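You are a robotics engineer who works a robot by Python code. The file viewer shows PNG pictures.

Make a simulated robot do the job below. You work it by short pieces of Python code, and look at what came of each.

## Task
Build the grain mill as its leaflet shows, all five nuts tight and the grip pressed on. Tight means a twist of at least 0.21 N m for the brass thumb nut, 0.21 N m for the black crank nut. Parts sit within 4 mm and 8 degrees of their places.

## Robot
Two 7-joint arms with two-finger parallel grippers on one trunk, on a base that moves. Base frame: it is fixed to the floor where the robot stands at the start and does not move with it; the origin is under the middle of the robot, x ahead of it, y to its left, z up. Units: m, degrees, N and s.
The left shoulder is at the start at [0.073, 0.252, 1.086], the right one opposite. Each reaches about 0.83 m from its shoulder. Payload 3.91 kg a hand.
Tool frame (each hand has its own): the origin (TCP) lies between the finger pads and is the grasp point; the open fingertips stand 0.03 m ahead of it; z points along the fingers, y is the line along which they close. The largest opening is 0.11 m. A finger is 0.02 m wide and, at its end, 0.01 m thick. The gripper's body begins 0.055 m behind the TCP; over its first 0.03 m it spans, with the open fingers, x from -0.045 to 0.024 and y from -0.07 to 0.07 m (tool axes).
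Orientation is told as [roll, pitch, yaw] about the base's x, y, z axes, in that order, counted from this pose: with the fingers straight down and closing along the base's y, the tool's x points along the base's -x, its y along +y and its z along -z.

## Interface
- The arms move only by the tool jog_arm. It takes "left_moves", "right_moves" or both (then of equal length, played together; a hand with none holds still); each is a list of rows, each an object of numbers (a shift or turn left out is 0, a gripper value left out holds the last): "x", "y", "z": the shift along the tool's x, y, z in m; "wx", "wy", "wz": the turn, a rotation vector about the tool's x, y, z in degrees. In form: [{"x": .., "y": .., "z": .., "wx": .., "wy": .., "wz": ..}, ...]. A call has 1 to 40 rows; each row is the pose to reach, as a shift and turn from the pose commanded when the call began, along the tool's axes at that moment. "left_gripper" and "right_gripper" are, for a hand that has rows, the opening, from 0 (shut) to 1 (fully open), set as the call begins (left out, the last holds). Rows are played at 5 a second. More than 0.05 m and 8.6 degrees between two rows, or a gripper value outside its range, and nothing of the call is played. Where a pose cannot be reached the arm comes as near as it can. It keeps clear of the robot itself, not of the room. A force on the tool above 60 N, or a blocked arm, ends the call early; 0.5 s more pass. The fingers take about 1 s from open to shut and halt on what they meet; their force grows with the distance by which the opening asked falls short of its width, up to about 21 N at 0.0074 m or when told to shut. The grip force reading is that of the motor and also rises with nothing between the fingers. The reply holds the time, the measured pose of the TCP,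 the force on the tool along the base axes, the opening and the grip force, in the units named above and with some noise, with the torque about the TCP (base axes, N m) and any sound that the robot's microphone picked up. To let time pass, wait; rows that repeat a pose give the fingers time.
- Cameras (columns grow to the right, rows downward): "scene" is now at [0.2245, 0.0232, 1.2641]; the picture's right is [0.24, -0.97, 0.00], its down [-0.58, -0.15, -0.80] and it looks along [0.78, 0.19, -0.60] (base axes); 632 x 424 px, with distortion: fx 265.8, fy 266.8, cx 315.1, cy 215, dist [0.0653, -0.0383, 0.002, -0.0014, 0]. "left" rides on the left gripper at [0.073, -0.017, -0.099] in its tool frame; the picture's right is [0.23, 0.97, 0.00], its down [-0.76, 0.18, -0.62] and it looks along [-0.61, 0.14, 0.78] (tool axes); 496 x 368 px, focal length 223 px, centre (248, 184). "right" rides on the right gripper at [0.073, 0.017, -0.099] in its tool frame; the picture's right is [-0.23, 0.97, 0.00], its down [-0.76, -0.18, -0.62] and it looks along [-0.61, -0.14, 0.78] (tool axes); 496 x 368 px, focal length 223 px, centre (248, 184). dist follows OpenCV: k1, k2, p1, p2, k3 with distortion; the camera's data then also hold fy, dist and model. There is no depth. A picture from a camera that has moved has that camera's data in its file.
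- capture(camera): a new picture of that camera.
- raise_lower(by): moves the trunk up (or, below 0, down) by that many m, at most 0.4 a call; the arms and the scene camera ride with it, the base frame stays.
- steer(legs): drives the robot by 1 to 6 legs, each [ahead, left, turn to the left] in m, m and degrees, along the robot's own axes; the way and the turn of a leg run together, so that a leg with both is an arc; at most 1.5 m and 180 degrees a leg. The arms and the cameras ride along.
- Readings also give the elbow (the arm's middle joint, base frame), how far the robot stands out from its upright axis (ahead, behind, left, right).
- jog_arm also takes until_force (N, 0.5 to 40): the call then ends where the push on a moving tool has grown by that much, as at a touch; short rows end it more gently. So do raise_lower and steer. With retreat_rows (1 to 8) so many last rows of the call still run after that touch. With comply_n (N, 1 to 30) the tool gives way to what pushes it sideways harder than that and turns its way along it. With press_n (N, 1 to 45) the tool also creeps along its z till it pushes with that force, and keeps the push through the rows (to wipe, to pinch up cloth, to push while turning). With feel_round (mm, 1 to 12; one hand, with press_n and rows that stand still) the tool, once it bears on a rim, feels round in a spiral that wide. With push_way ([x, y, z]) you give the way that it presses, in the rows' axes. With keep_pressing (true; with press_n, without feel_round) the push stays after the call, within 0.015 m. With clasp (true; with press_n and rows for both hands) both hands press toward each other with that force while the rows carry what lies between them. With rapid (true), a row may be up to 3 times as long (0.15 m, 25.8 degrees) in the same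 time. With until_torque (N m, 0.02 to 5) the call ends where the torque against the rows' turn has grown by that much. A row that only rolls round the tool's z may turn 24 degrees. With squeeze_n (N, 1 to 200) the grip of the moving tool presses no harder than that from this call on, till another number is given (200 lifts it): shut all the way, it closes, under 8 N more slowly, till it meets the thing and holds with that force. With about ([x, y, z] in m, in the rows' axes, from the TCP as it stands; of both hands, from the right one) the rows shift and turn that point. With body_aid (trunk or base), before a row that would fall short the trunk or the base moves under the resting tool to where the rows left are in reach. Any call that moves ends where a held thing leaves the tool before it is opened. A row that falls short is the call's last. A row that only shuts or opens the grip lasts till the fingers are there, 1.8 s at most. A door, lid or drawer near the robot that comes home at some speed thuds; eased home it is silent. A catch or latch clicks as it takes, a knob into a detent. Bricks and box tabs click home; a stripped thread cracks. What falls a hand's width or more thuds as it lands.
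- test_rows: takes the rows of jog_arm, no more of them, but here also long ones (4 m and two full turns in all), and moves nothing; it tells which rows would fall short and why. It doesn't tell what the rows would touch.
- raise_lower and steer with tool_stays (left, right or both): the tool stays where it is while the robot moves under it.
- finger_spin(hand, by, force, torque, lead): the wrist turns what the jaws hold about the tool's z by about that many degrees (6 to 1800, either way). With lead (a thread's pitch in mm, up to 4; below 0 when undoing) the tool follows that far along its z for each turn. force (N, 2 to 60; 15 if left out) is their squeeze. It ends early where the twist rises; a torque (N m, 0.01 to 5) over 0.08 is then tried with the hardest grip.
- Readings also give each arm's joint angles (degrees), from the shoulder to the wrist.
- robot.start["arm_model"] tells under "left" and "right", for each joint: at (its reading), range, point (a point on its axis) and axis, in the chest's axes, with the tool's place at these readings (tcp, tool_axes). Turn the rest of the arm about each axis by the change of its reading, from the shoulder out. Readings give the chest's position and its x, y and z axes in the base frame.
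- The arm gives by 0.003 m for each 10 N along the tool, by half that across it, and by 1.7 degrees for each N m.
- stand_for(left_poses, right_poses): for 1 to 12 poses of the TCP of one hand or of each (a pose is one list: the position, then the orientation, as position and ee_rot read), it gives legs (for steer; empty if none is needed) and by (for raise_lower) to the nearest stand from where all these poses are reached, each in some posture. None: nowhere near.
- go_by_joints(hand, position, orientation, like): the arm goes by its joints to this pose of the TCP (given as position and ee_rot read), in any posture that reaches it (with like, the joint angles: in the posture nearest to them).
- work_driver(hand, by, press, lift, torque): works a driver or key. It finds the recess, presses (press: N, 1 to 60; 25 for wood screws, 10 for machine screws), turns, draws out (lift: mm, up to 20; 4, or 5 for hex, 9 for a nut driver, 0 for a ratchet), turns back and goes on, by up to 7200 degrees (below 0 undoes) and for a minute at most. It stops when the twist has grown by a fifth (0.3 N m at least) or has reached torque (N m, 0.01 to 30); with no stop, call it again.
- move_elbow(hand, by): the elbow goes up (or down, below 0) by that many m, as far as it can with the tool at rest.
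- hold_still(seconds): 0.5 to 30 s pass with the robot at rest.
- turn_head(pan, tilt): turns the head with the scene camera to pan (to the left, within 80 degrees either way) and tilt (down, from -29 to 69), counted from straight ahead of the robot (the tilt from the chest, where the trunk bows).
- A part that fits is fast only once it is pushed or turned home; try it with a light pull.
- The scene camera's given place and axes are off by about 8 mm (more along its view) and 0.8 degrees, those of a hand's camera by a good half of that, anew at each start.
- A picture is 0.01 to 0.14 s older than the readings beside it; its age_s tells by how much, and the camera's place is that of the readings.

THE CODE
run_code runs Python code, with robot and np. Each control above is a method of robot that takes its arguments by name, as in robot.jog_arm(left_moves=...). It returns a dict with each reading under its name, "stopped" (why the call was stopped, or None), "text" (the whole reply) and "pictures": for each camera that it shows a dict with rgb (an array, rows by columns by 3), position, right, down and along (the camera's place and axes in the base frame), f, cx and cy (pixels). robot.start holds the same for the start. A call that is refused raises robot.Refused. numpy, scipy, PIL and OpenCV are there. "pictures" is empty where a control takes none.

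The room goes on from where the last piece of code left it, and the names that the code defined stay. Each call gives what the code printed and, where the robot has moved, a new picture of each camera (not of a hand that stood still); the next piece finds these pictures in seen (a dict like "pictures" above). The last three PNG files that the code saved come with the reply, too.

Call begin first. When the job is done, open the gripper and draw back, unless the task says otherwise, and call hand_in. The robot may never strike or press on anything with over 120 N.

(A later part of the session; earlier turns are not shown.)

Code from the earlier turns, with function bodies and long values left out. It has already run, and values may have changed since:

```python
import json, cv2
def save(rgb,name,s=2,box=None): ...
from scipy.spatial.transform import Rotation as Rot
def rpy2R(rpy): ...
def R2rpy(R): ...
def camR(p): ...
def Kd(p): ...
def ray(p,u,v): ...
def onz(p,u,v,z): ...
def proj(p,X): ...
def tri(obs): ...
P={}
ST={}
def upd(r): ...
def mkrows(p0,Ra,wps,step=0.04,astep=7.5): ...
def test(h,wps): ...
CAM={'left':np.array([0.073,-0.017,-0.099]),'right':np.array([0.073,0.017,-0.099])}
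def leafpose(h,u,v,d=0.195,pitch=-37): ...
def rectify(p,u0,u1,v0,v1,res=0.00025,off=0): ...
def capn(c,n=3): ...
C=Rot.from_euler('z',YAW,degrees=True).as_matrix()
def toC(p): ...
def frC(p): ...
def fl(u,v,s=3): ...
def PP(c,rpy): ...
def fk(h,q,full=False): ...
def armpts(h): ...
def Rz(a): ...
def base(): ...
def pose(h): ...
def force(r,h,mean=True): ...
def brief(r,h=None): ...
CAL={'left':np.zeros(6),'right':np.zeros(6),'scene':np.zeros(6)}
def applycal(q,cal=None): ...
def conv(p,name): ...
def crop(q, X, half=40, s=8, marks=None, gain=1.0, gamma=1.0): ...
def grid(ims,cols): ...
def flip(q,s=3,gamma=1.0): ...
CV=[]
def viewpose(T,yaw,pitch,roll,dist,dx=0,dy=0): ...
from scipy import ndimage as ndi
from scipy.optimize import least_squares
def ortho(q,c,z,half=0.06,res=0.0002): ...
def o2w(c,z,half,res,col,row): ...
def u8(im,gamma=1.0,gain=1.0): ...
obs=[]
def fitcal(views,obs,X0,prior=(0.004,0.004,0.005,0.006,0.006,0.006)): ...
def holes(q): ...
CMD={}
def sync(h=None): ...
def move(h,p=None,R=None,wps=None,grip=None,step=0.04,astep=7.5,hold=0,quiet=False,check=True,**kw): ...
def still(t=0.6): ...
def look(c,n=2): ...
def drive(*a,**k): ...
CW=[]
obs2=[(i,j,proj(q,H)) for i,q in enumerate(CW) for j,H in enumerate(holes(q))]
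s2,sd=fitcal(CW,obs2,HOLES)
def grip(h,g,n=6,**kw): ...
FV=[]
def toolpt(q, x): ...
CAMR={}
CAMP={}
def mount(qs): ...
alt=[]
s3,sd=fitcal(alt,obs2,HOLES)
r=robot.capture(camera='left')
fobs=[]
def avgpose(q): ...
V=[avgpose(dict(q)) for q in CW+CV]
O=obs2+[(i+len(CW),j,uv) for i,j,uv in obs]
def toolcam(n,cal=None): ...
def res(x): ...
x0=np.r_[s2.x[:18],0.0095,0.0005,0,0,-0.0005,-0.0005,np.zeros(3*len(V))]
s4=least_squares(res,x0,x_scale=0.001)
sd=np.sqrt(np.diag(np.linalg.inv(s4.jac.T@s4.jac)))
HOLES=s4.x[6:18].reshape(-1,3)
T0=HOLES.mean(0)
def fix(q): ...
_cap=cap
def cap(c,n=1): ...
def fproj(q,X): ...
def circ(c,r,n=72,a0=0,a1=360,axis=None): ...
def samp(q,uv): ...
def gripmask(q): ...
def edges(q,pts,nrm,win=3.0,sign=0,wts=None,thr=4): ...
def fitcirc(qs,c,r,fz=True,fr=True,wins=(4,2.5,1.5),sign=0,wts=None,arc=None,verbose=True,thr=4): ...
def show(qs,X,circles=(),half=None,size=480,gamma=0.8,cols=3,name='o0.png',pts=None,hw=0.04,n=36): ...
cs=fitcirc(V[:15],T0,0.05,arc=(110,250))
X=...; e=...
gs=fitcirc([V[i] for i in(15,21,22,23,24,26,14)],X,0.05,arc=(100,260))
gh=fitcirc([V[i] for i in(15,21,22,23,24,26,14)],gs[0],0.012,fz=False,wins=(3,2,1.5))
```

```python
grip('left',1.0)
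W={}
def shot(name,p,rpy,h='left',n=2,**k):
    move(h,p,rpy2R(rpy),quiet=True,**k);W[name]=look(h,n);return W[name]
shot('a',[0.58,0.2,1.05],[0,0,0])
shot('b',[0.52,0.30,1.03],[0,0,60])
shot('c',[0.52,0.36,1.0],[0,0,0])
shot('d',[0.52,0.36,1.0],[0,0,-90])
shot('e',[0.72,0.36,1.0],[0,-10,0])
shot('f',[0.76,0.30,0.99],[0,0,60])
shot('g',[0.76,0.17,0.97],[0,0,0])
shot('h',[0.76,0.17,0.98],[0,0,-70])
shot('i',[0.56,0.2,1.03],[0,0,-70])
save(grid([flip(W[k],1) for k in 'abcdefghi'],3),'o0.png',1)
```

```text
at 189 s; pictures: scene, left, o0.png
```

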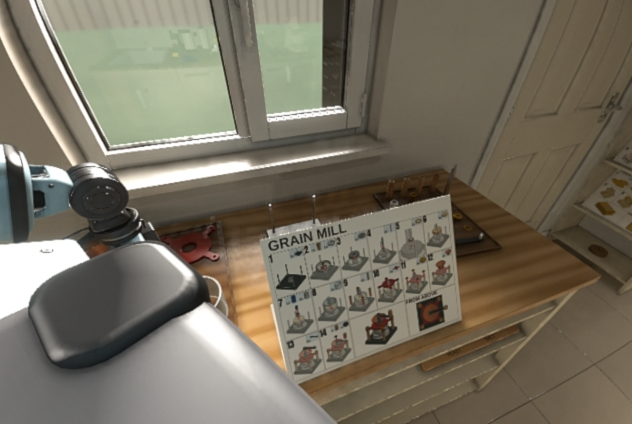

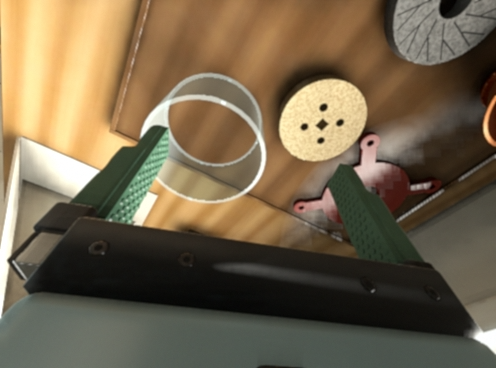

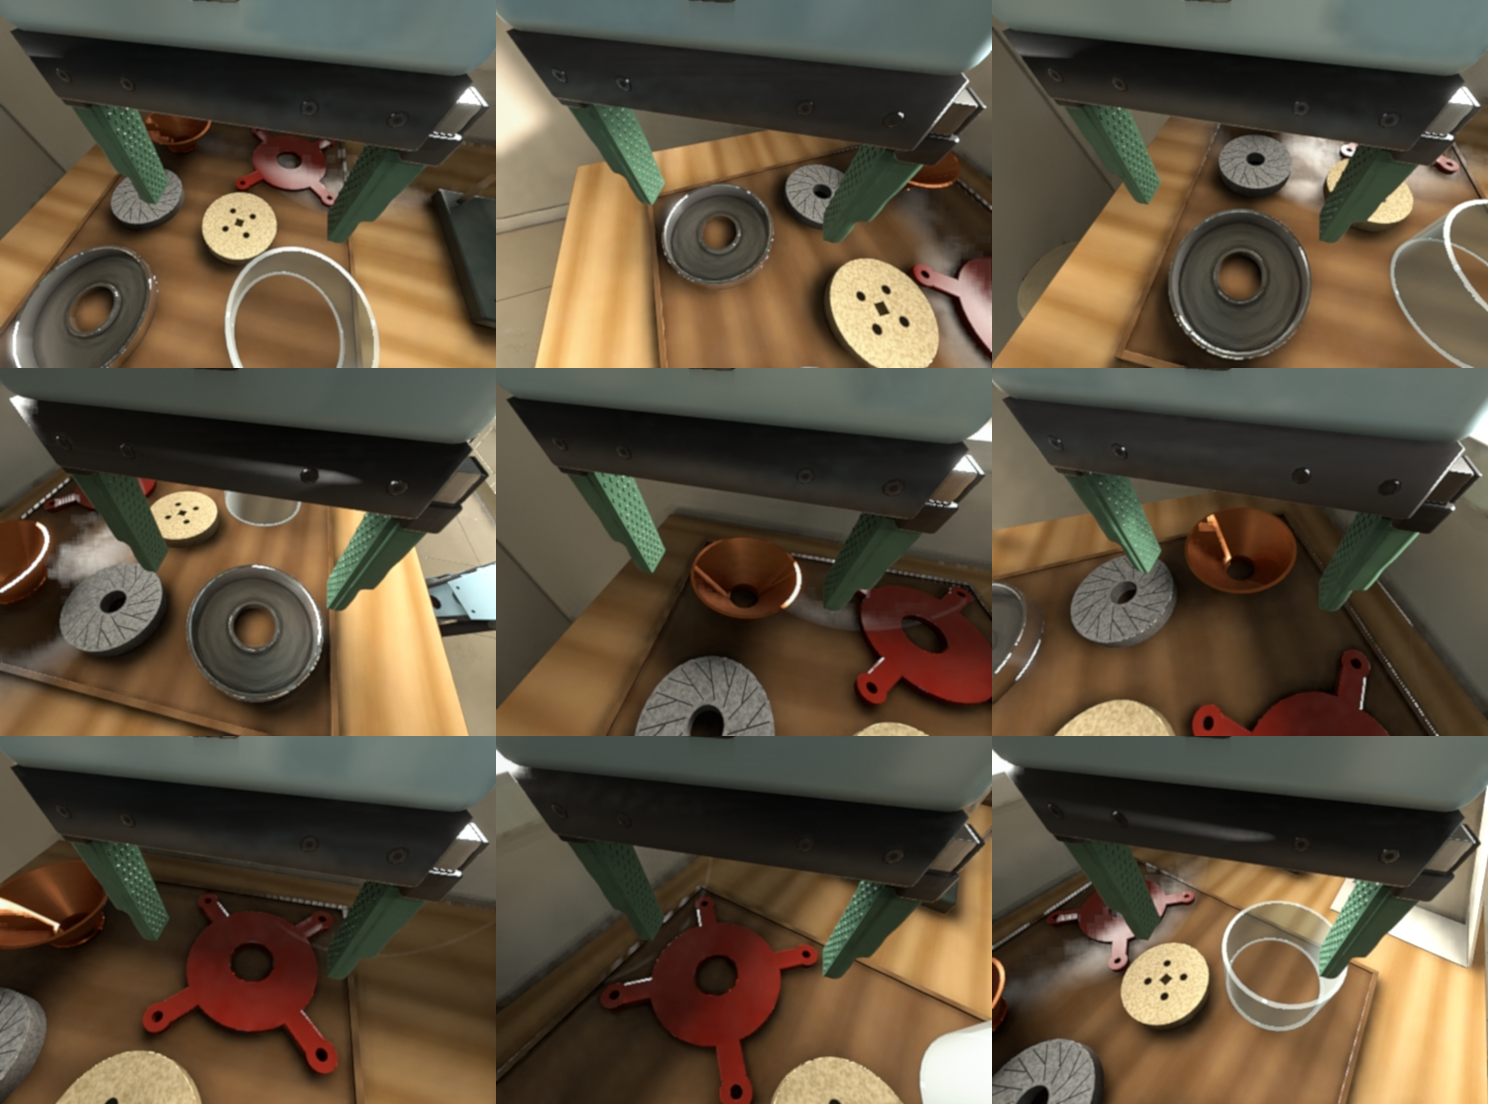

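```python
def gp(k,u,v):
    i='abcdefghi'.index(k);return (W[k],495-(u-496*(i%3)),367-(v-368*(i//3)))
def circ_from_pts(obs,x0):
    # obs: (picture,u,v) on a horizontal circle
    def rs(x): return [np.linalg.norm(onz(q,u,v,x[2])[:2]-x[:2])-x[3] for q,u,v in obs]
    s_=least_squares(rs,x0,x_scale=0.001);return s_.x[:3],s_.x[3]
pan=circ_from_pts([gp('c',1170,283),gp('c',1310,283),gp('c',1240,209),gp('c',1237,360),gp('d',186,632),gp('d',323,632),gp('d',255,564),gp('d',255,700),gp('b',661,235),gp('b',774,235),gp('b',718,183)],[0.52,0.36,0.88,0.067]);print(pan)
pan=fitcirc([W[k] for k in 'abcd'],*pan,wins=(2.5,1.5),arc=(-100,100))
gl=circ_from_pts([gp('a',226,320),gp('a',377,335),gp('a',297,247),gp('i',1223,950),gp('i',1280,901),gp('i',1285,1009),gp('i',1237,985)],[0.52,0.2,0.93,0.064]);print(gl)
gl=fitcirc([W[k] for k in 'ai']+[V[19],V[26]],*gl,wins=(2.5,1.5),sign=-1)
hp=circ_from_pts([gp('e',691,578),gp('e',802,578),gp('e',747,537),gp('e',747,618),gp('f',1185,550),gp('f',1297,550),gp('f',1240,507),gp('f',1240,592)],[0.8,0.38,0.9,0.055]);print(hp)
hp=fitcirc([W[k] for k in 'efg']+[V[17],V[21]],*hp,wins=(2.5,1.5))
LH=[]
for a,b in (((155,1017),(735,1091)),((321,1054),(805,954)),((324,921),(704,903)),((210,902),(614,995))):
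    X,e=tri([gp('g',*a),gp('h',*b)]);LH.append(X);print(X,e)
LH=np.array(LH);print([np.linalg.norm(LH[i]-LH[i-1]) for i in range(4)])
lid=fitcirc([W[k] for k in 'gh'],LH.mean(0),0.06,arc=(-90,90),wts=(1,-1,0),sign=-1,wins=(5,3,1.5))
lidh=fitcirc([W[k] for k in 'gh'],lid[0],0.019,fz=False,arc=(110,250),wts=(1,-1,0),sign=1,wins=(3,1.5))
show([W[k] for k in 'abc']+[V[19]],pan[0],[pan,(pan[0]-[0,0,0.02],pan[1]),(np.r_[pan[0][:2],0.86],0.021),(np.r_[pan[0][:2],0.872],0.021)],hw=0.085,cols=2,size=640)
show([W[k] for k in 'ai']+[V[19],V[26]],gl[0]-[0,0,0.03],[gl,(np.r_[gl[0][:2],0.86],gl[1])],hw=0.09,cols=2,size=600,name='o1.png')
show([W[k] for k in 'efg']+[V[16],V[21],V[25]],hp[0]-[0,0,0.02],[hp,(np.r_[hp[0][:2],0.86],0.018)],hw=0.075,name='o2.png',gamma=0.6)
```

```text
(array([0.5102, 0.3515, 0.881 ]), np.float64(0.06658251156077659))
circle [0.5099 0.3513 0.8871] D 0.124 n [29, 51, 52, 44] med 0.35
(array([0.5406, 0.14  , 0.9345]), np.float64(0.06123006757902923))
circle [0.5407 0.1406 0.9362] D 0.1228 n [39, 52, 4, 7] med 0.11
(array([0.7864, 0.3632, 0.9134]), np.float64(0.055651393293650306))
circle [0.7861 0.364  0.9138] D 0.1125 n [55, 52, 22, 48, 39] med 0.28
[0.7193 0.2342 0.8701] [array([-1.6,  2.1]), array([-1.6, -2.5])]
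[0.7229 0.0984 0.8673] [array([-0.5,  1.2]), array([-0.6, -0.7])]
[0.8626 0.0965 0.8606] [array([-0.7,  1.2]), array([-0.5, -1.1])]
[0.8607 0.2367 0.8596] [array([-0.3,  0.5]), array([-0.4, -0.7])]
[np.float64(0.1417689828177171), np.float64(0.13579084675487424), np.float64(0.13986249602991382), np.float64(0.1402426225019169)]
circle [0.7887 0.1677 0.8667] D 0.1294 n [48, 50] med 0.39
circle [0.789  0.1672 0.8667] D 0.0428 n [54, 60] med 0.49
at 189 s; pictures: o0.png, o1.png, o2.png
```

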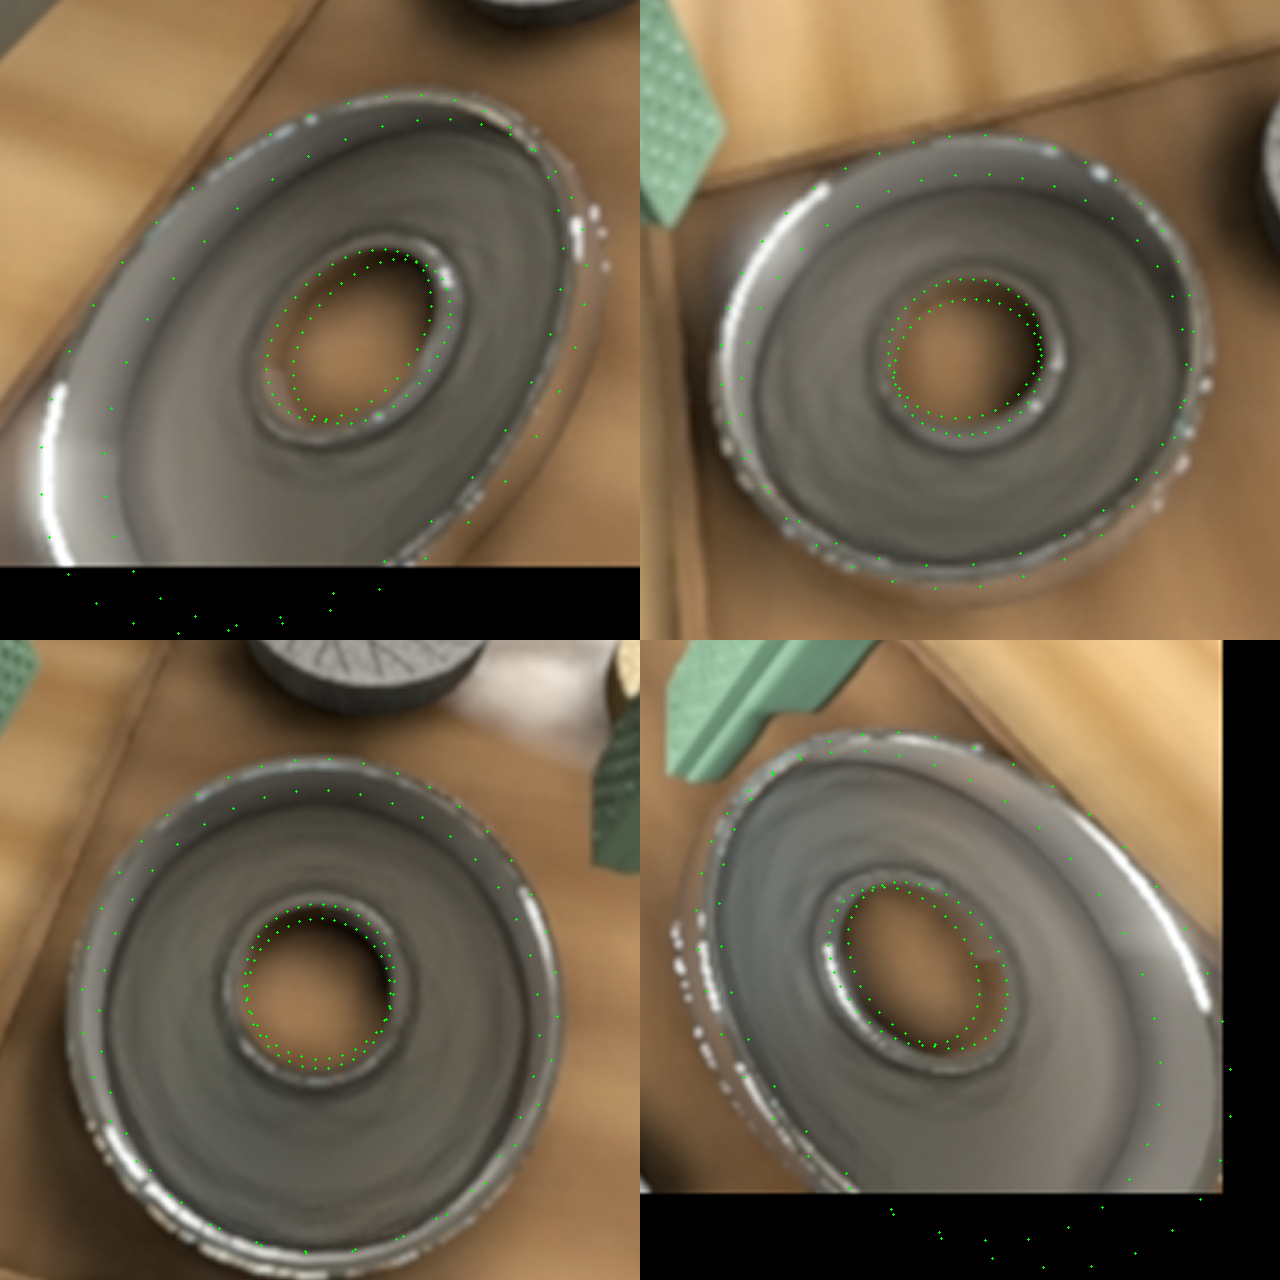

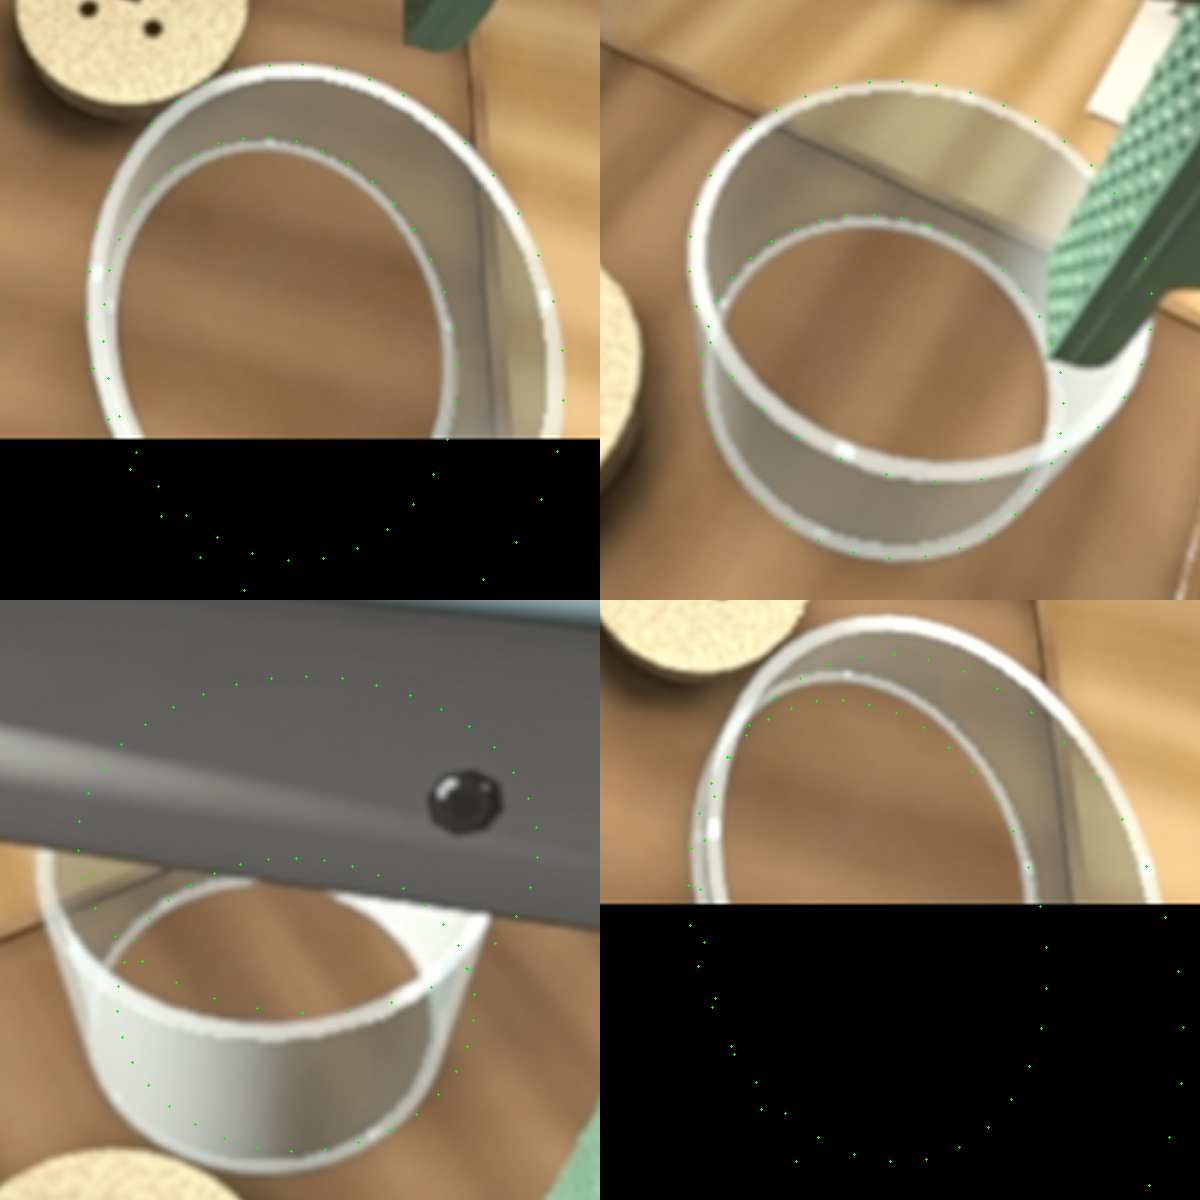

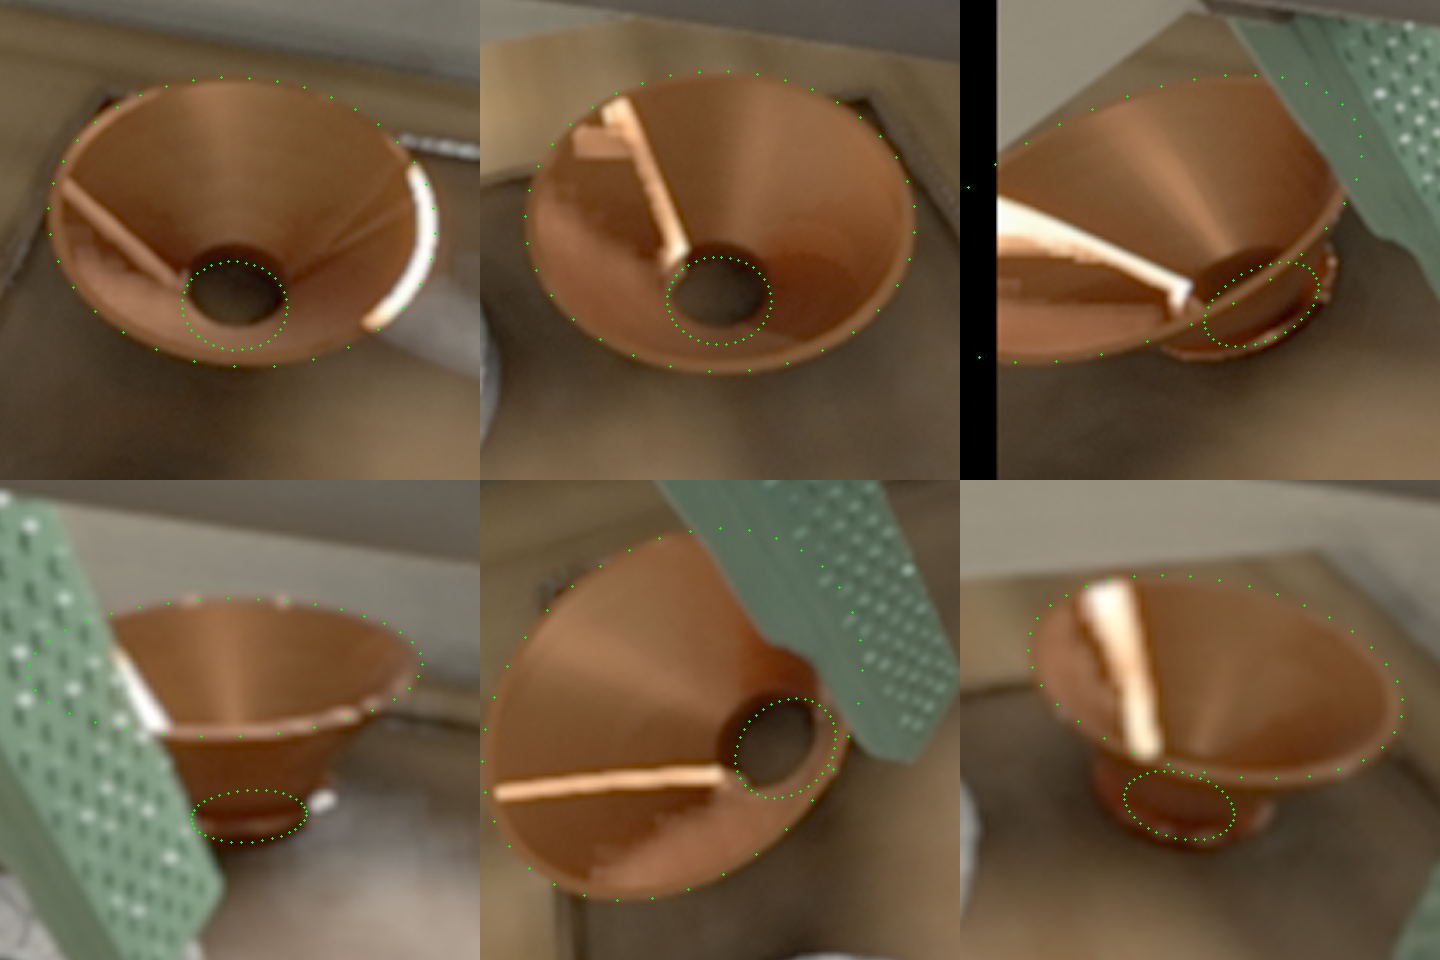

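```python
show([V[26]]+V[:5],[0.54,0.16,0.9],[gl,(np.r_[gl[0][:2],0.86],gl[1])],hw=0.12,cols=3,size=420,name='o1.png')
# obstacle model: vertical cylinders (x,y,r,z0,z1) and boxes
OBS={}
def cyl(n,c,r,z0,z1): OBS[n]=('c',c[0],c[1],r,z0,z1)
def box(n,lo,hi): OBS[n]=('b',np.array(lo,float),np.array(hi,float))
def sdist(X,o):
    if o[0]=='c':
        a=np.hypot(X[:,0]-o[1],X[:,1]-o[2])-o[3];b=np.maximum(o[4]-X[:,2],X[:,2]-o[5])
        return np.hypot(np.maximum(a,0),np.maximum(b,0))+np.minimum(np.maximum(a,b),0)
    d=np.maximum(o[1]-X,X-o[2]);return np.linalg.norm(np.maximum(d,0),axis=1)+np.minimum(d.max(1),0)
def bpts(lo,hi,d=0.005):
    g=[np.linspace(a,b,max(2,int(np.ceil((b-a)/d))+1)) for a,b in zip(lo,hi)];X=np.stack(np.meshgrid(*g,indexing='ij'),-1).reshape(-1,3)
    return X[(np.isclose(X,lo)|np.isclose(X,hi)).any(1)]
def handpts(h,w):
    a=w/2;L=[]
    for sg in(1,-1):
        for lo,hi in(([-0.01,a,0.006],[0.01,a+0.010,0.03]),([-0.011,a,-0.055],[0.011,a+0.02,0.006])):
            X=bpts(lo,hi,0.004);X[:,1]*=sg;L.append(X)
    L.append(bpts([-0.045,-0.075,-0.125],[0.026,0.075,-0.055],0.006))
    L.append(bpts([0.05,CAM[h][1]-0.025,-0.13],[0.10,CAM[h][1]+0.025,-0.085],0.006))
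    L+= [circ([0,0,z],0.05,40) for z in np.arange(-0.24,-0.12,0.008)]
    return np.vstack(L)
def clear(h,wps,w=None,skip=(),start=None,top=3):
    w=ST[h+'_gripper_width'] if w is None else w;H=handpts(h,w);p0,Ra=CMD[h] if start is None else start;best={}
    for row in mkrows(p0,Ra,wps,0.008,3):
        p=p0+Ra@[row['x'],row['y'],row['z']];R=Ra@Rot.from_rotvec(np.radians([row['wx'],row['wy'],row['wz']])).as_matrix();X=p+H@R.T
        for n,o in OBS.items():
            if n in skip: continue
            best[n]=min(best.get(n,9),sdist(X,o).min())
    return [(n,round(float(v),4)) for n,v in sorted(best.items(),key=lambda a:a[1])[:top]]
box('leaflet',[0.31,-0.447,0.84],[0.49,-0.01,1.122]);box('sill',[0.90,-0.59,0.99],[1.1,0.45,1.04]);box('wall',[0.95,-1,0.8],[1.2,1,2]);box('counter',[0.31,-0.92,0.7],[0.97,0.56,0.859])
cyl('glass',gl[0],0.063,0.86,0.937);cyl('pan',pan[0],0.065,0.86,0.888);cyl('hopper',hp[0],0.057,0.86,0.915);cyl('cream',T0,0.05,0.86,0.878);cyl('grey',gs[0],0.05,0.86,0.878);cyl('lid',lid[0],0.11,0.86,0.868)
# the base
bv=[P['b0'],P['b1'],P['b2']]
X,e=tri([(P['b0'],*fl(712,842)),(P['b2'],257,157)]);print(X,e)
top=fitcirc(bv,X,0.009,wins=(2,1.5),sign=1)
show(bv,top[0]-[0,0,0.01],[top,(top[0],0.012),(top[0]-[0,0,0.014],0.02)],hw=0.035,gamma=0.6)
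```

```text
[ 0.6832 -0.1516  0.9141] [array([0.9, 0.1]), array([-1.1, -0.1])]
circle [ 0.6834 -0.1526  0.9151] D 0.0185 n [47, 54, 60] med 0.33
at 189 s; pictures: o1.png, o0.png
```

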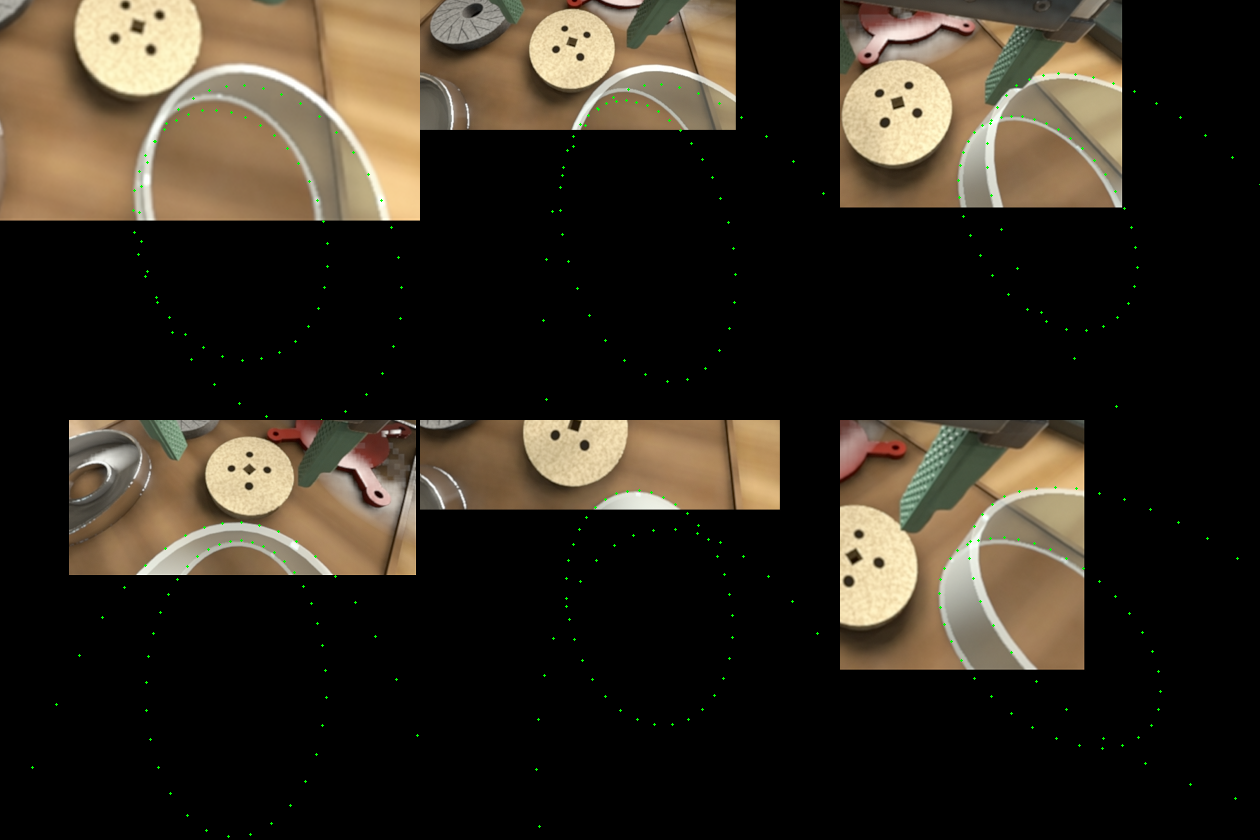

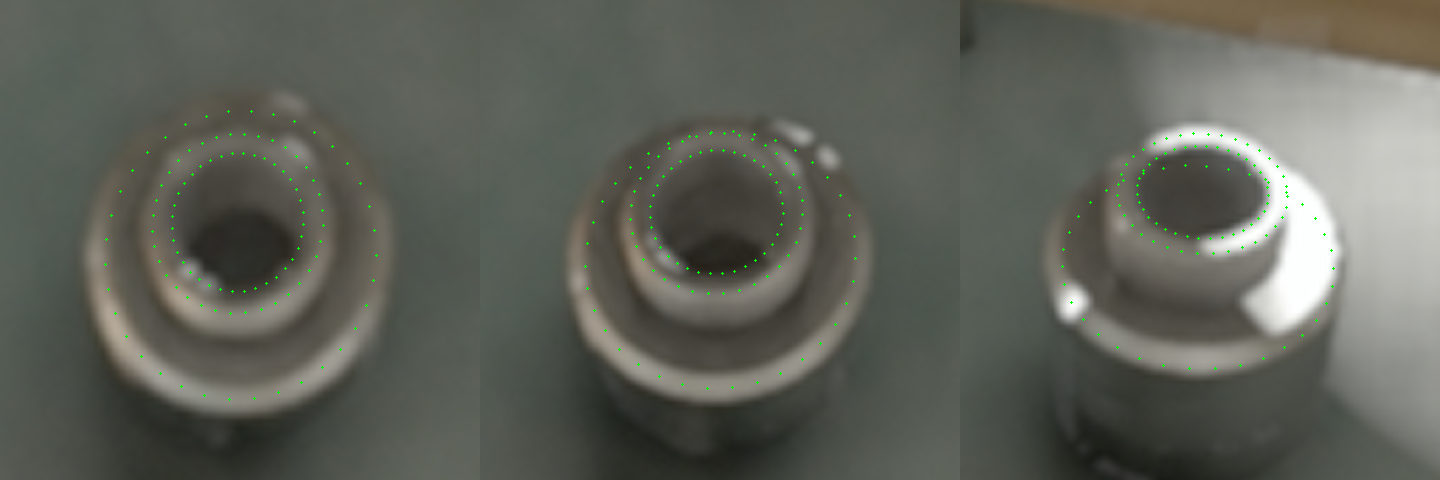

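```python
BC=top[0].copy()
for i,(a,b) in enumerate(((-1,1),(-1,-1),(1,-1),(1,1))): cyl('rod%d'%i,BC[:2]+0.07*np.array([a,b]),0.006,0.86,1.0)
_move=move
def move(h,p=None,R=None,wps=None,skip=(),minc=0.003,**kw):
    if wps is None: wps=[(CMD[h][0] if p is None else p, CMD[h][1] if R is None else R)]
    if skip!='all':
        w=None if kw.get('grip') is None else max(kw['grip']*0.11,ST[h+'_gripper_width'])
        c=clear(h,wps,w=w,skip=skip)
        if c[0][1]<minc: raise RuntimeError('clearance %s'%c)
    return _move(h,wps=wps,**kw)
move('left',[0.60,0.15,1.10],rpy2R([0,0,-30]),quiet=True)
shot('b0',[0.67,-0.15,1.09],[0,0,0])
shot('b1',[0.683,-0.135,1.06],[0,0,-90])
shot('b2',[0.683,-0.165,1.06],[0,0,75])
shot('b3',[0.64,-0.15,1.05],[0,-10,0])
shot('b4',[0.683,-0.10,1.05],[0,-15,-90])
shot('b5',[0.72,-0.10,1.07],[0,0,-140])
save(grid([flip(W['b%d'%k],1,0.7) for k in range(6)],3),'o0.png',1)
```

```text
at 212 s; pictures: scene, left, o0.png
```

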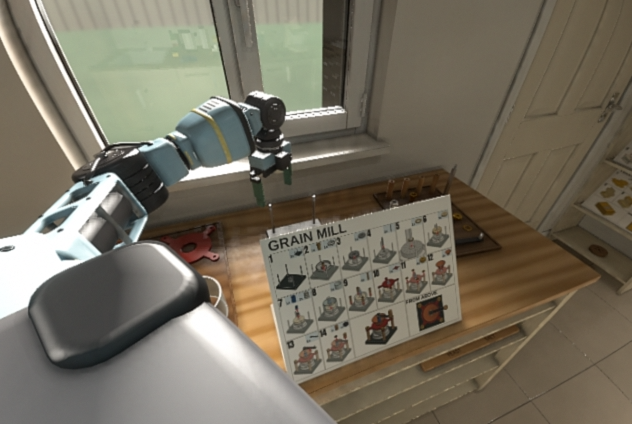

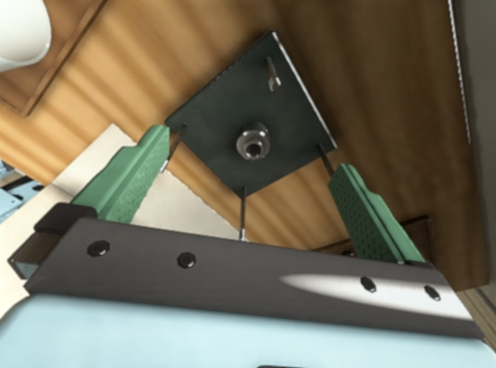

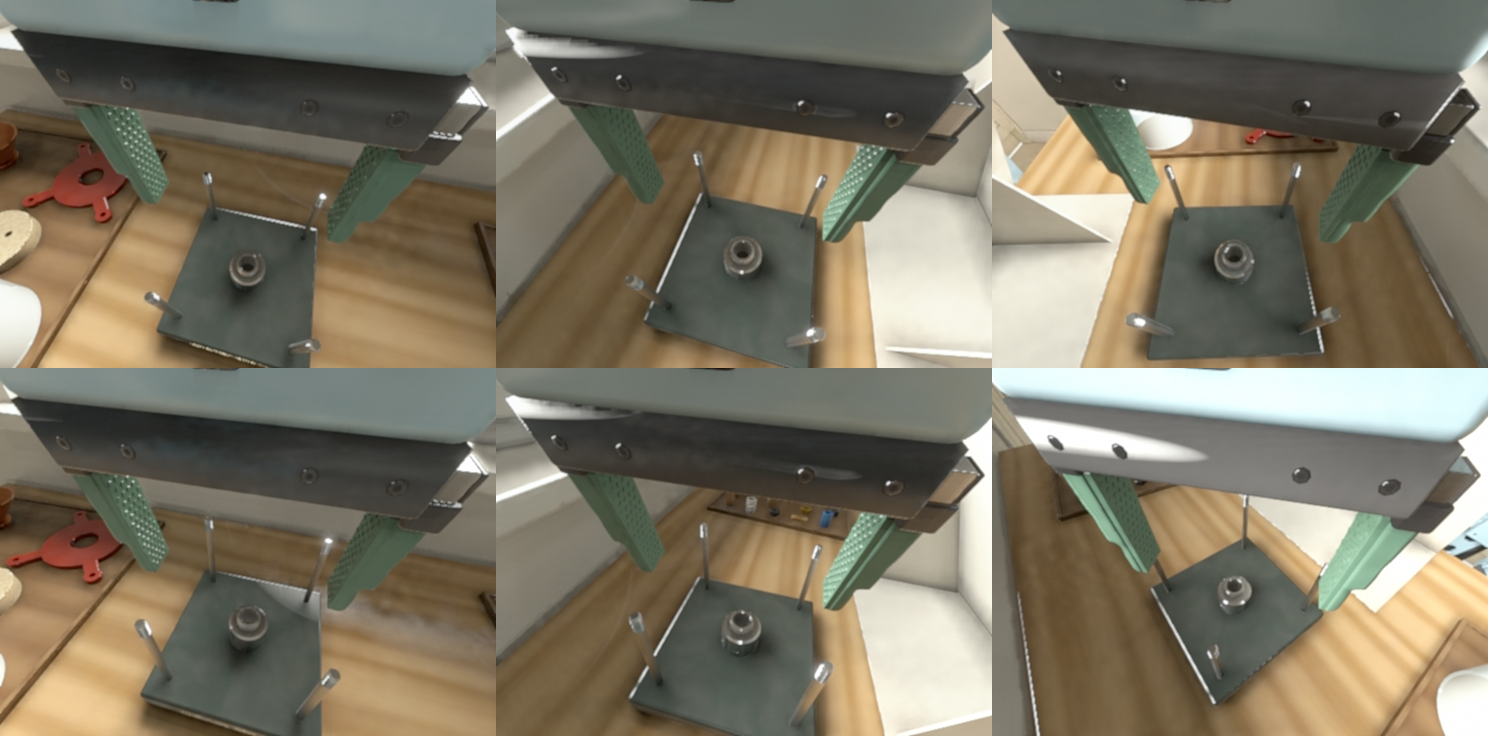

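```python
def edges2(q,pts,nrm,tan,win=3.0,sign=0,wts=None,thr=4):
    uv=fproj(q,pts);d=fproj(q,pts+nrm*1e-4)-uv;t=fproj(q,pts+tan*1e-4)-uv
    n=np.stack([t[:,1],-t[:,0]],1);n/=np.linalg.norm(n,axis=1)[:,None];n*=np.sign((n*d).sum(1))[:,None]
    ss=np.arange(-win-0.75,win+0.76,0.25);pr=samp(q,uv[:,None]+ss[None,:,None]*n[:,None])
    if wts is not None: pr=(pr@np.array(wts,np.float32))[...,None]
    g=(pr[:,4:]-pr[:,:-4]);sm=ss[2:-2]
    g=np.linalg.norm(g,axis=2)/np.sqrt(g.shape[2]) if sign==0 else sign*g.mean(2)
    k=np.clip(g.argmax(1),1,g.shape[1]-2);i=np.arange(len(k));a,b,c=g[i,k-1],g[i,k],g[i,k+1]
    off=sm[k]+0.25*np.clip(0.5*(a-c)/np.minimum(a-2*b+c,-1e-6),-1,1)
    if 'mask' not in q: q['mask']=gripmask(q)
    ui=np.clip(np.round(uv).astype(int),0,[q['mask'].shape[1]-1,q['mask'].shape[0]-1])
    ok=(b>thr)&(b>=a)&(b>=c)&q['mask'][ui[:,1],ui[:,0]]
    return uv+off[:,None]*n,n,ok
def silh(q,c,r,zs):
    d=np.array(c[:2])-q['position'][:2];L=np.linalg.norm(d);d/=L;t=np.array([-d[1],d[0]]);s_=min(r/L,0.99);cc=np.sqrt(1-s_*s_)
    N=np.array([np.r_[sg*cc*t-s_*d,0] for sg in(1,-1) for z in zs]);X=np.array([[c[0],c[1],z] for sg in(1,-1) for z in zs])+r*N
    return X,N
def fitcyl(qs,c,r,z0,z1,fr=True,wins=(3,2,1.5),verbose=True,**k):
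    x=np.r_[c[:2],r].astype(float);free=np.array([1,1,fr],bool);zs=np.linspace(z0,z1,20)
    for win in wins:
        D=[]
        for q in qs:
            X,N=silh(q,x,x[2],zs);e,n,ok=edges2(q,X,N,np.tile([0,0,1.],(len(X),1)),win,**k);D.append((q,ok,e,n))
        def rs(y):
            z=x.copy();z[free]=y
            return np.concatenate([((fproj(q,silh(q,z,z[2],zs)[0])-e)*n).sum(1)[ok] for q,ok,e,n in D])
        s_=least_squares(rs,x[free],x_scale=0.001,loss='cauchy',f_scale=0.5);x[free]=s_.x
    if verbose: print('cyl',np.round(x[:2],4),'D',round(2*x[2],4),'n',[int(d[1].sum()) for d in D],'med',np.median(np.abs(s_.fun)).round(2))
    return x[:2],x[2]
def sq(x,n=20):
    c=np.array([x[0],x[1],x[2]]);Rr=Rz(np.degrees(x[3]));X=[];N=[];T=[]
    for k in range(4):
        Rk=Rr@Rz(90*k)
        for t in np.linspace(-0.9,0.9,n): X.append(c+Rk@[x[4],t*x[4],0]);N.append(Rk[:,0]);T.append(Rk[:,1])
    return np.array(X),np.array(N),np.array(T)
def fitplate(qs,x0,free=(1,1,1,1,1),wins=(5,3,1.5)):
    x=np.array(x0,float);free=np.array(free,bool)
    for win in wins:
        D=[]
        for q in qs:
            X,N,T=sq(x);e,n,ok=edges2(q,X,N,T,win,sign=1,wts=(1,0,-1),thr=3);ok&=((X-q['position'])*N).sum(1)>0;D.append((q,ok,e,n))
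        def rs(y):
            z=x.copy();z[free]=y;X=sq(z)[0]
            return np.concatenate([((fproj(q,X)-e)*n).sum(1)[ok] for q,ok,e,n in D])
        s_=least_squares(rs,x[free],x_scale=0.001,loss='cauchy',f_scale=0.5);x[free]=s_.x
    print('plate',np.round(x[:3],4),'yaw',np.degrees(x[3]).round(2),'half',x[4].round(4),[int(d[1].sum()) for d in D],np.median(np.abs(s_.fun)).round(2));return x
bv=[W['b%d'%k] for k in range(6)]
def g6(i,u,v): return (bv[i],495-(u-496*(i%3)),367-(v-368*(i//3)))
print(tri([g6(0,316,229),g6(3,321,594),g6(1,702,195),g6(4,698,578)]),tri([g6(0,206,207),g6(3,205,570),g6(1,643,322),g6(4,629,703),g6(2,1293,205)]))
PL=fitplate(bv,[BC[0],BC[1],0.872,0,0.09])
top=fitcirc(bv+[P['b0'],P['b1'],P['b2']],BC,0.009,wins=(2,1.5),sign=1)
sh=fitcirc(bv+[P['b0'],P['b1'],P['b2']],BC-[0,0,0.015],0.022,wins=(2,1.5),sign=-1,arc=(90,270))
RODS=[]
for a,b in ((-1,1),(-1,-1),(1,-1),(1,1)):
    c,r_=fitcyl(bv+[P['b0'],P['b1'],P['b2']],PL[:2]+(Rz(np.degrees(PL[3]))@[0.07*a,0.07*b,0])[:2],0.004,0.89,0.96);RODS.append(c)
RODS=np.array(RODS);print(RODS.mean(0),RODS-RODS.mean(0))
show([P['b2'],bv[3],bv[4],P['b1'],bv[1],bv[0]],np.r_[RODS[0],0.97],[(np.r_[RODS[0],z],0.004) for z in(0.96,0.97,0.98,0.99)],hw=0.03,n=8)
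```

```text
(array([ 0.7714, -0.2425,  0.8701]), [array([-0.7, -1.1]), array([1.3, 0.2]), array([1.1, 0.7]), array([-0.4,  0. ])]) (array([ 0.7726, -0.0639,  0.871 ]), [array([-1.3,  0.2]), array([0.1, 0.4]), array([-0.7, -2.4]), array([1.1, 0.9]), array([ 0.6, -0. ])])
plate [ 0.6841 -0.1524  0.8738] yaw -0.75 half 0.0895 [68, 47, 54, 57, 54, 57] 0.37
circle [ 0.6832 -0.1526  0.9154] D 0.0185 n [59, 58, 54, 54, 60, 60, 45, 48, 60] med 0.42
circle [ 0.683  -0.1525  0.9036] D 0.0441 n [60, 54, 53, 60, 58, 53, 60, 60, 50] med 0.28
cyl [ 0.6164 -0.0834] D 0.0076 n [23, 35, 35, 32, 40, 22, 24, 35, 38] med 0.39
cyl [ 0.6144 -0.2197] D 0.0071 n [19, 36, 33, 35, 36, 35, 0, 0, 23] med 0.49
cyl [ 0.7499 -0.2215] D 0.0073 n [26, 33, 23, 34, 34, 30, 26, 36, 29] med 0.32
cyl [ 0.7518 -0.0854] D 0.0079 n [23, 21, 34, 25, 20, 20, 22, 36, 27] med 0.29
[ 0.6831 -0.1525] [[-0.0667  0.0691]
 [-0.0687 -0.0672]
 [ 0.0668 -0.069 ]
 [ 0.0687  0.0671]]
at 212 s; pictures: o0.png
```

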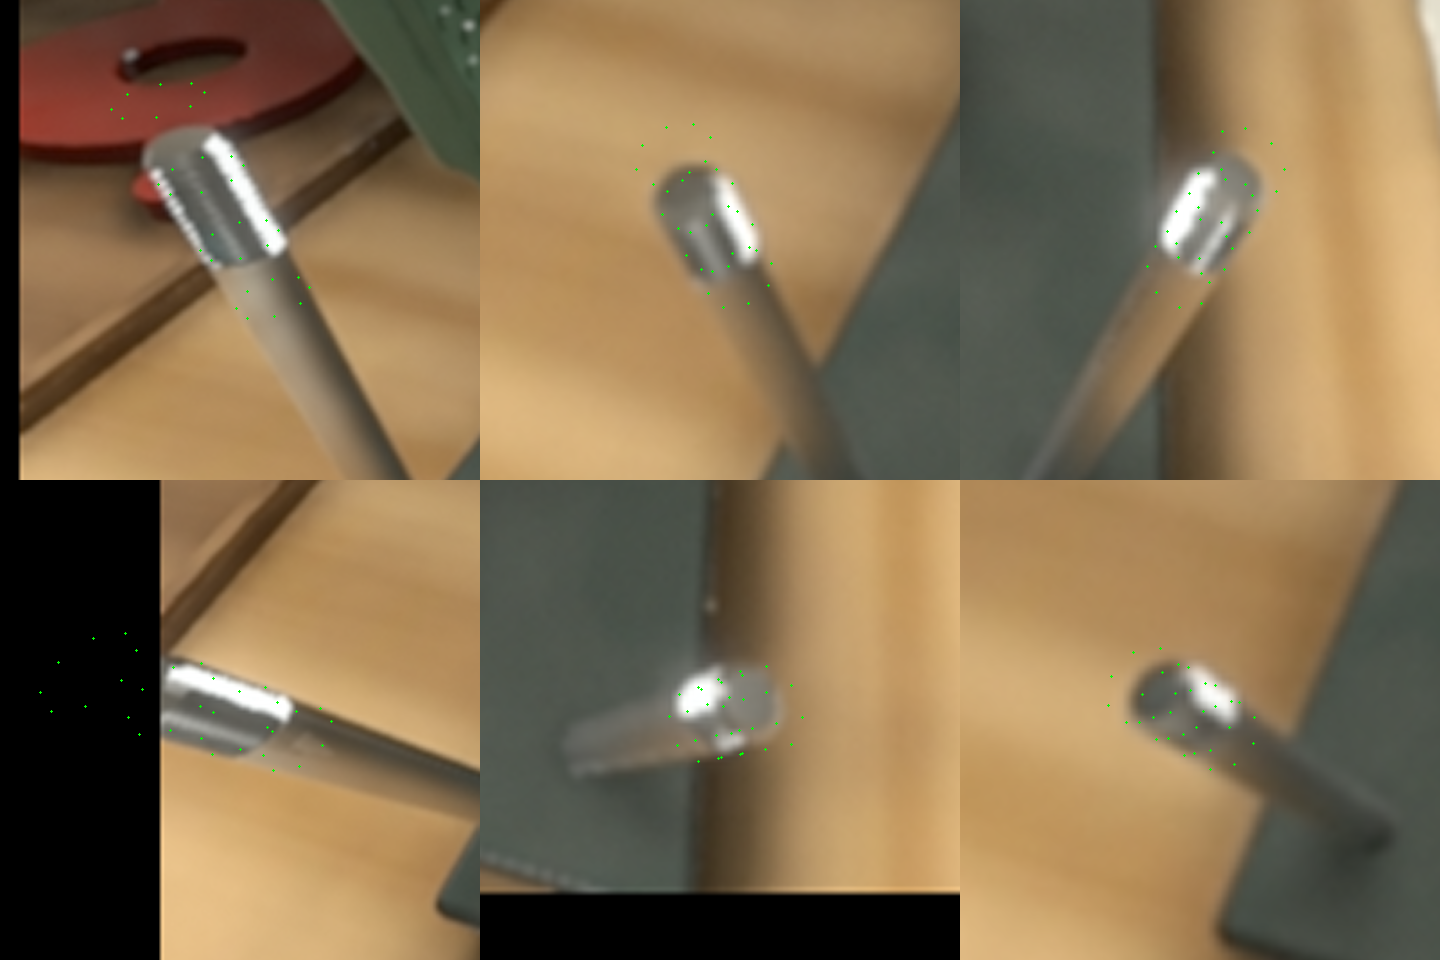

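```python
BC=np.array([0.6831,-0.1525]);BYAW=-0.8
for i in range(4): cyl('rod%d'%i,RODS[i],0.0045,0.86,0.984)
box('plate',[0.592,-0.244,0.85],[0.775,-0.061,0.875]);cyl('ped',BC,0.022,0.87,0.916)
def armclear(h):
    a,b,pts=armpts(h);pts=pts@C
    edge=np.array([[0.478,y,1.118] for y in np.linspace(-0.447,-0.012,60)])
    out=[]
    for A,B_,r_ in((pts[1],pts[3],0.065),(pts[3],pts[3],0.08),(pts[3],pts[5],0.068)):
        L=A+np.linspace(0,1,20)[:,None]*(B_-A);out.append(round(float(np.linalg.norm(L[:,None]-edge,axis=2).min()-r_),3))
    return out
print(armclear('left'))
move('left',wps=[([0.68,-0.10,1.15],rpy2R([0,0,-90])),([0.64,-0.02,1.22],rpy2R([0,0,-20]))]);print(armclear('left'))
drive(0.03,-0.80,-60);brief(still(),'left');print(armclear('left'))
```

```text
[0.143, 0.14, 0.132]
left p [ 0.6403 -0.0217  1.221 ] rot [  0.    0.1 -20. ] F [-0.2  0.   0. ] M [-0.01  0.02 -0.01] w 0.1101 gf 0.0 elb [0.56 0.24 1.28] q [  99   77  -66   96   94 -116   60]
  left joints allow a turn about the tool's z of: [230.0, -110.0]
[0.212, 0.233, 0.215]
base [  0.038   -0.7615 -59.8   ] stopped stopped in leg 1: the robot was blocked (the scanner: something stands in the base's way); the commanded pose is now the measured one [0.428, 0.28, 0.634, 0.598] [0.1915, -0.7238, 1.2615]
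['stops so far: 1', "stopped in leg 1: the robot was blocked (the scanner: something stands in the base's way); the commanded pose is now the measured one"]
left p [ 0.6618 -0.8311  1.2211] rot [  0.1   0.2 -20.2] F [ 0.3 -0.3  0.2] M [0.   0.01 0.02] w 0.1101 gf 0.0 elb [ 0.58 -0.57  1.28] q [  99   77  -66   96   94 -116   59]
  stops so far: 1
[0.142, 0.143, 0.155]
at 226 s; pictures: scene, right, left
```

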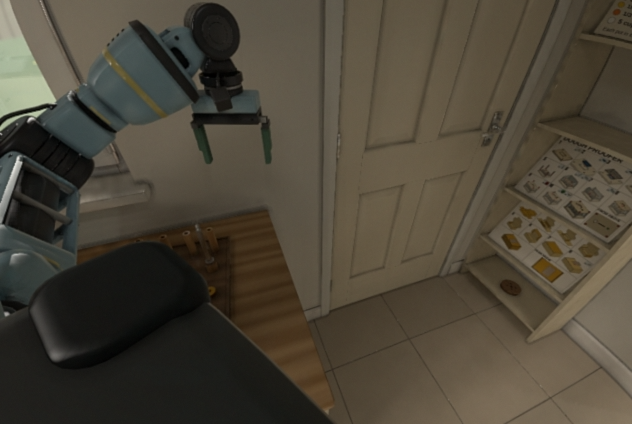

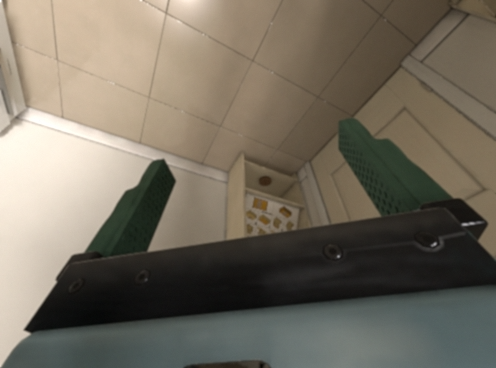

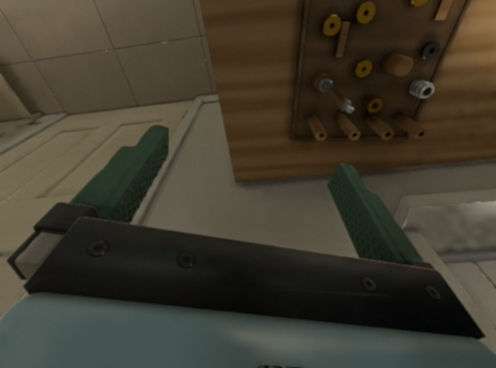

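```python
cyl('shaft',[0.70,-0.70],0.03,0.86,1.07);box('tubes',[0.77,-0.74,0.86],[0.83,-0.49,0.96])
shot('r0',[0.64,-0.62,1.14],[0,0,0]);print(armclear('left'))
shot('r1',[0.68,-0.58,1.13],[0,0,-60]);print(armclear('left'))
shot('r2',[0.66,-0.70,1.14],[0,0,60]);print(armclear('left'))
for i in range(3): save(flip(W['r%d'%i],3,0.65),'o%d.png'%i,1)
```

```text
[0.093, 0.078, 0.09]
[0.089, 0.074, 0.086]
[0.089, 0.08, 0.092]
at 236 s; pictures: scene, left, o0.png, o1.png, o2.png
```

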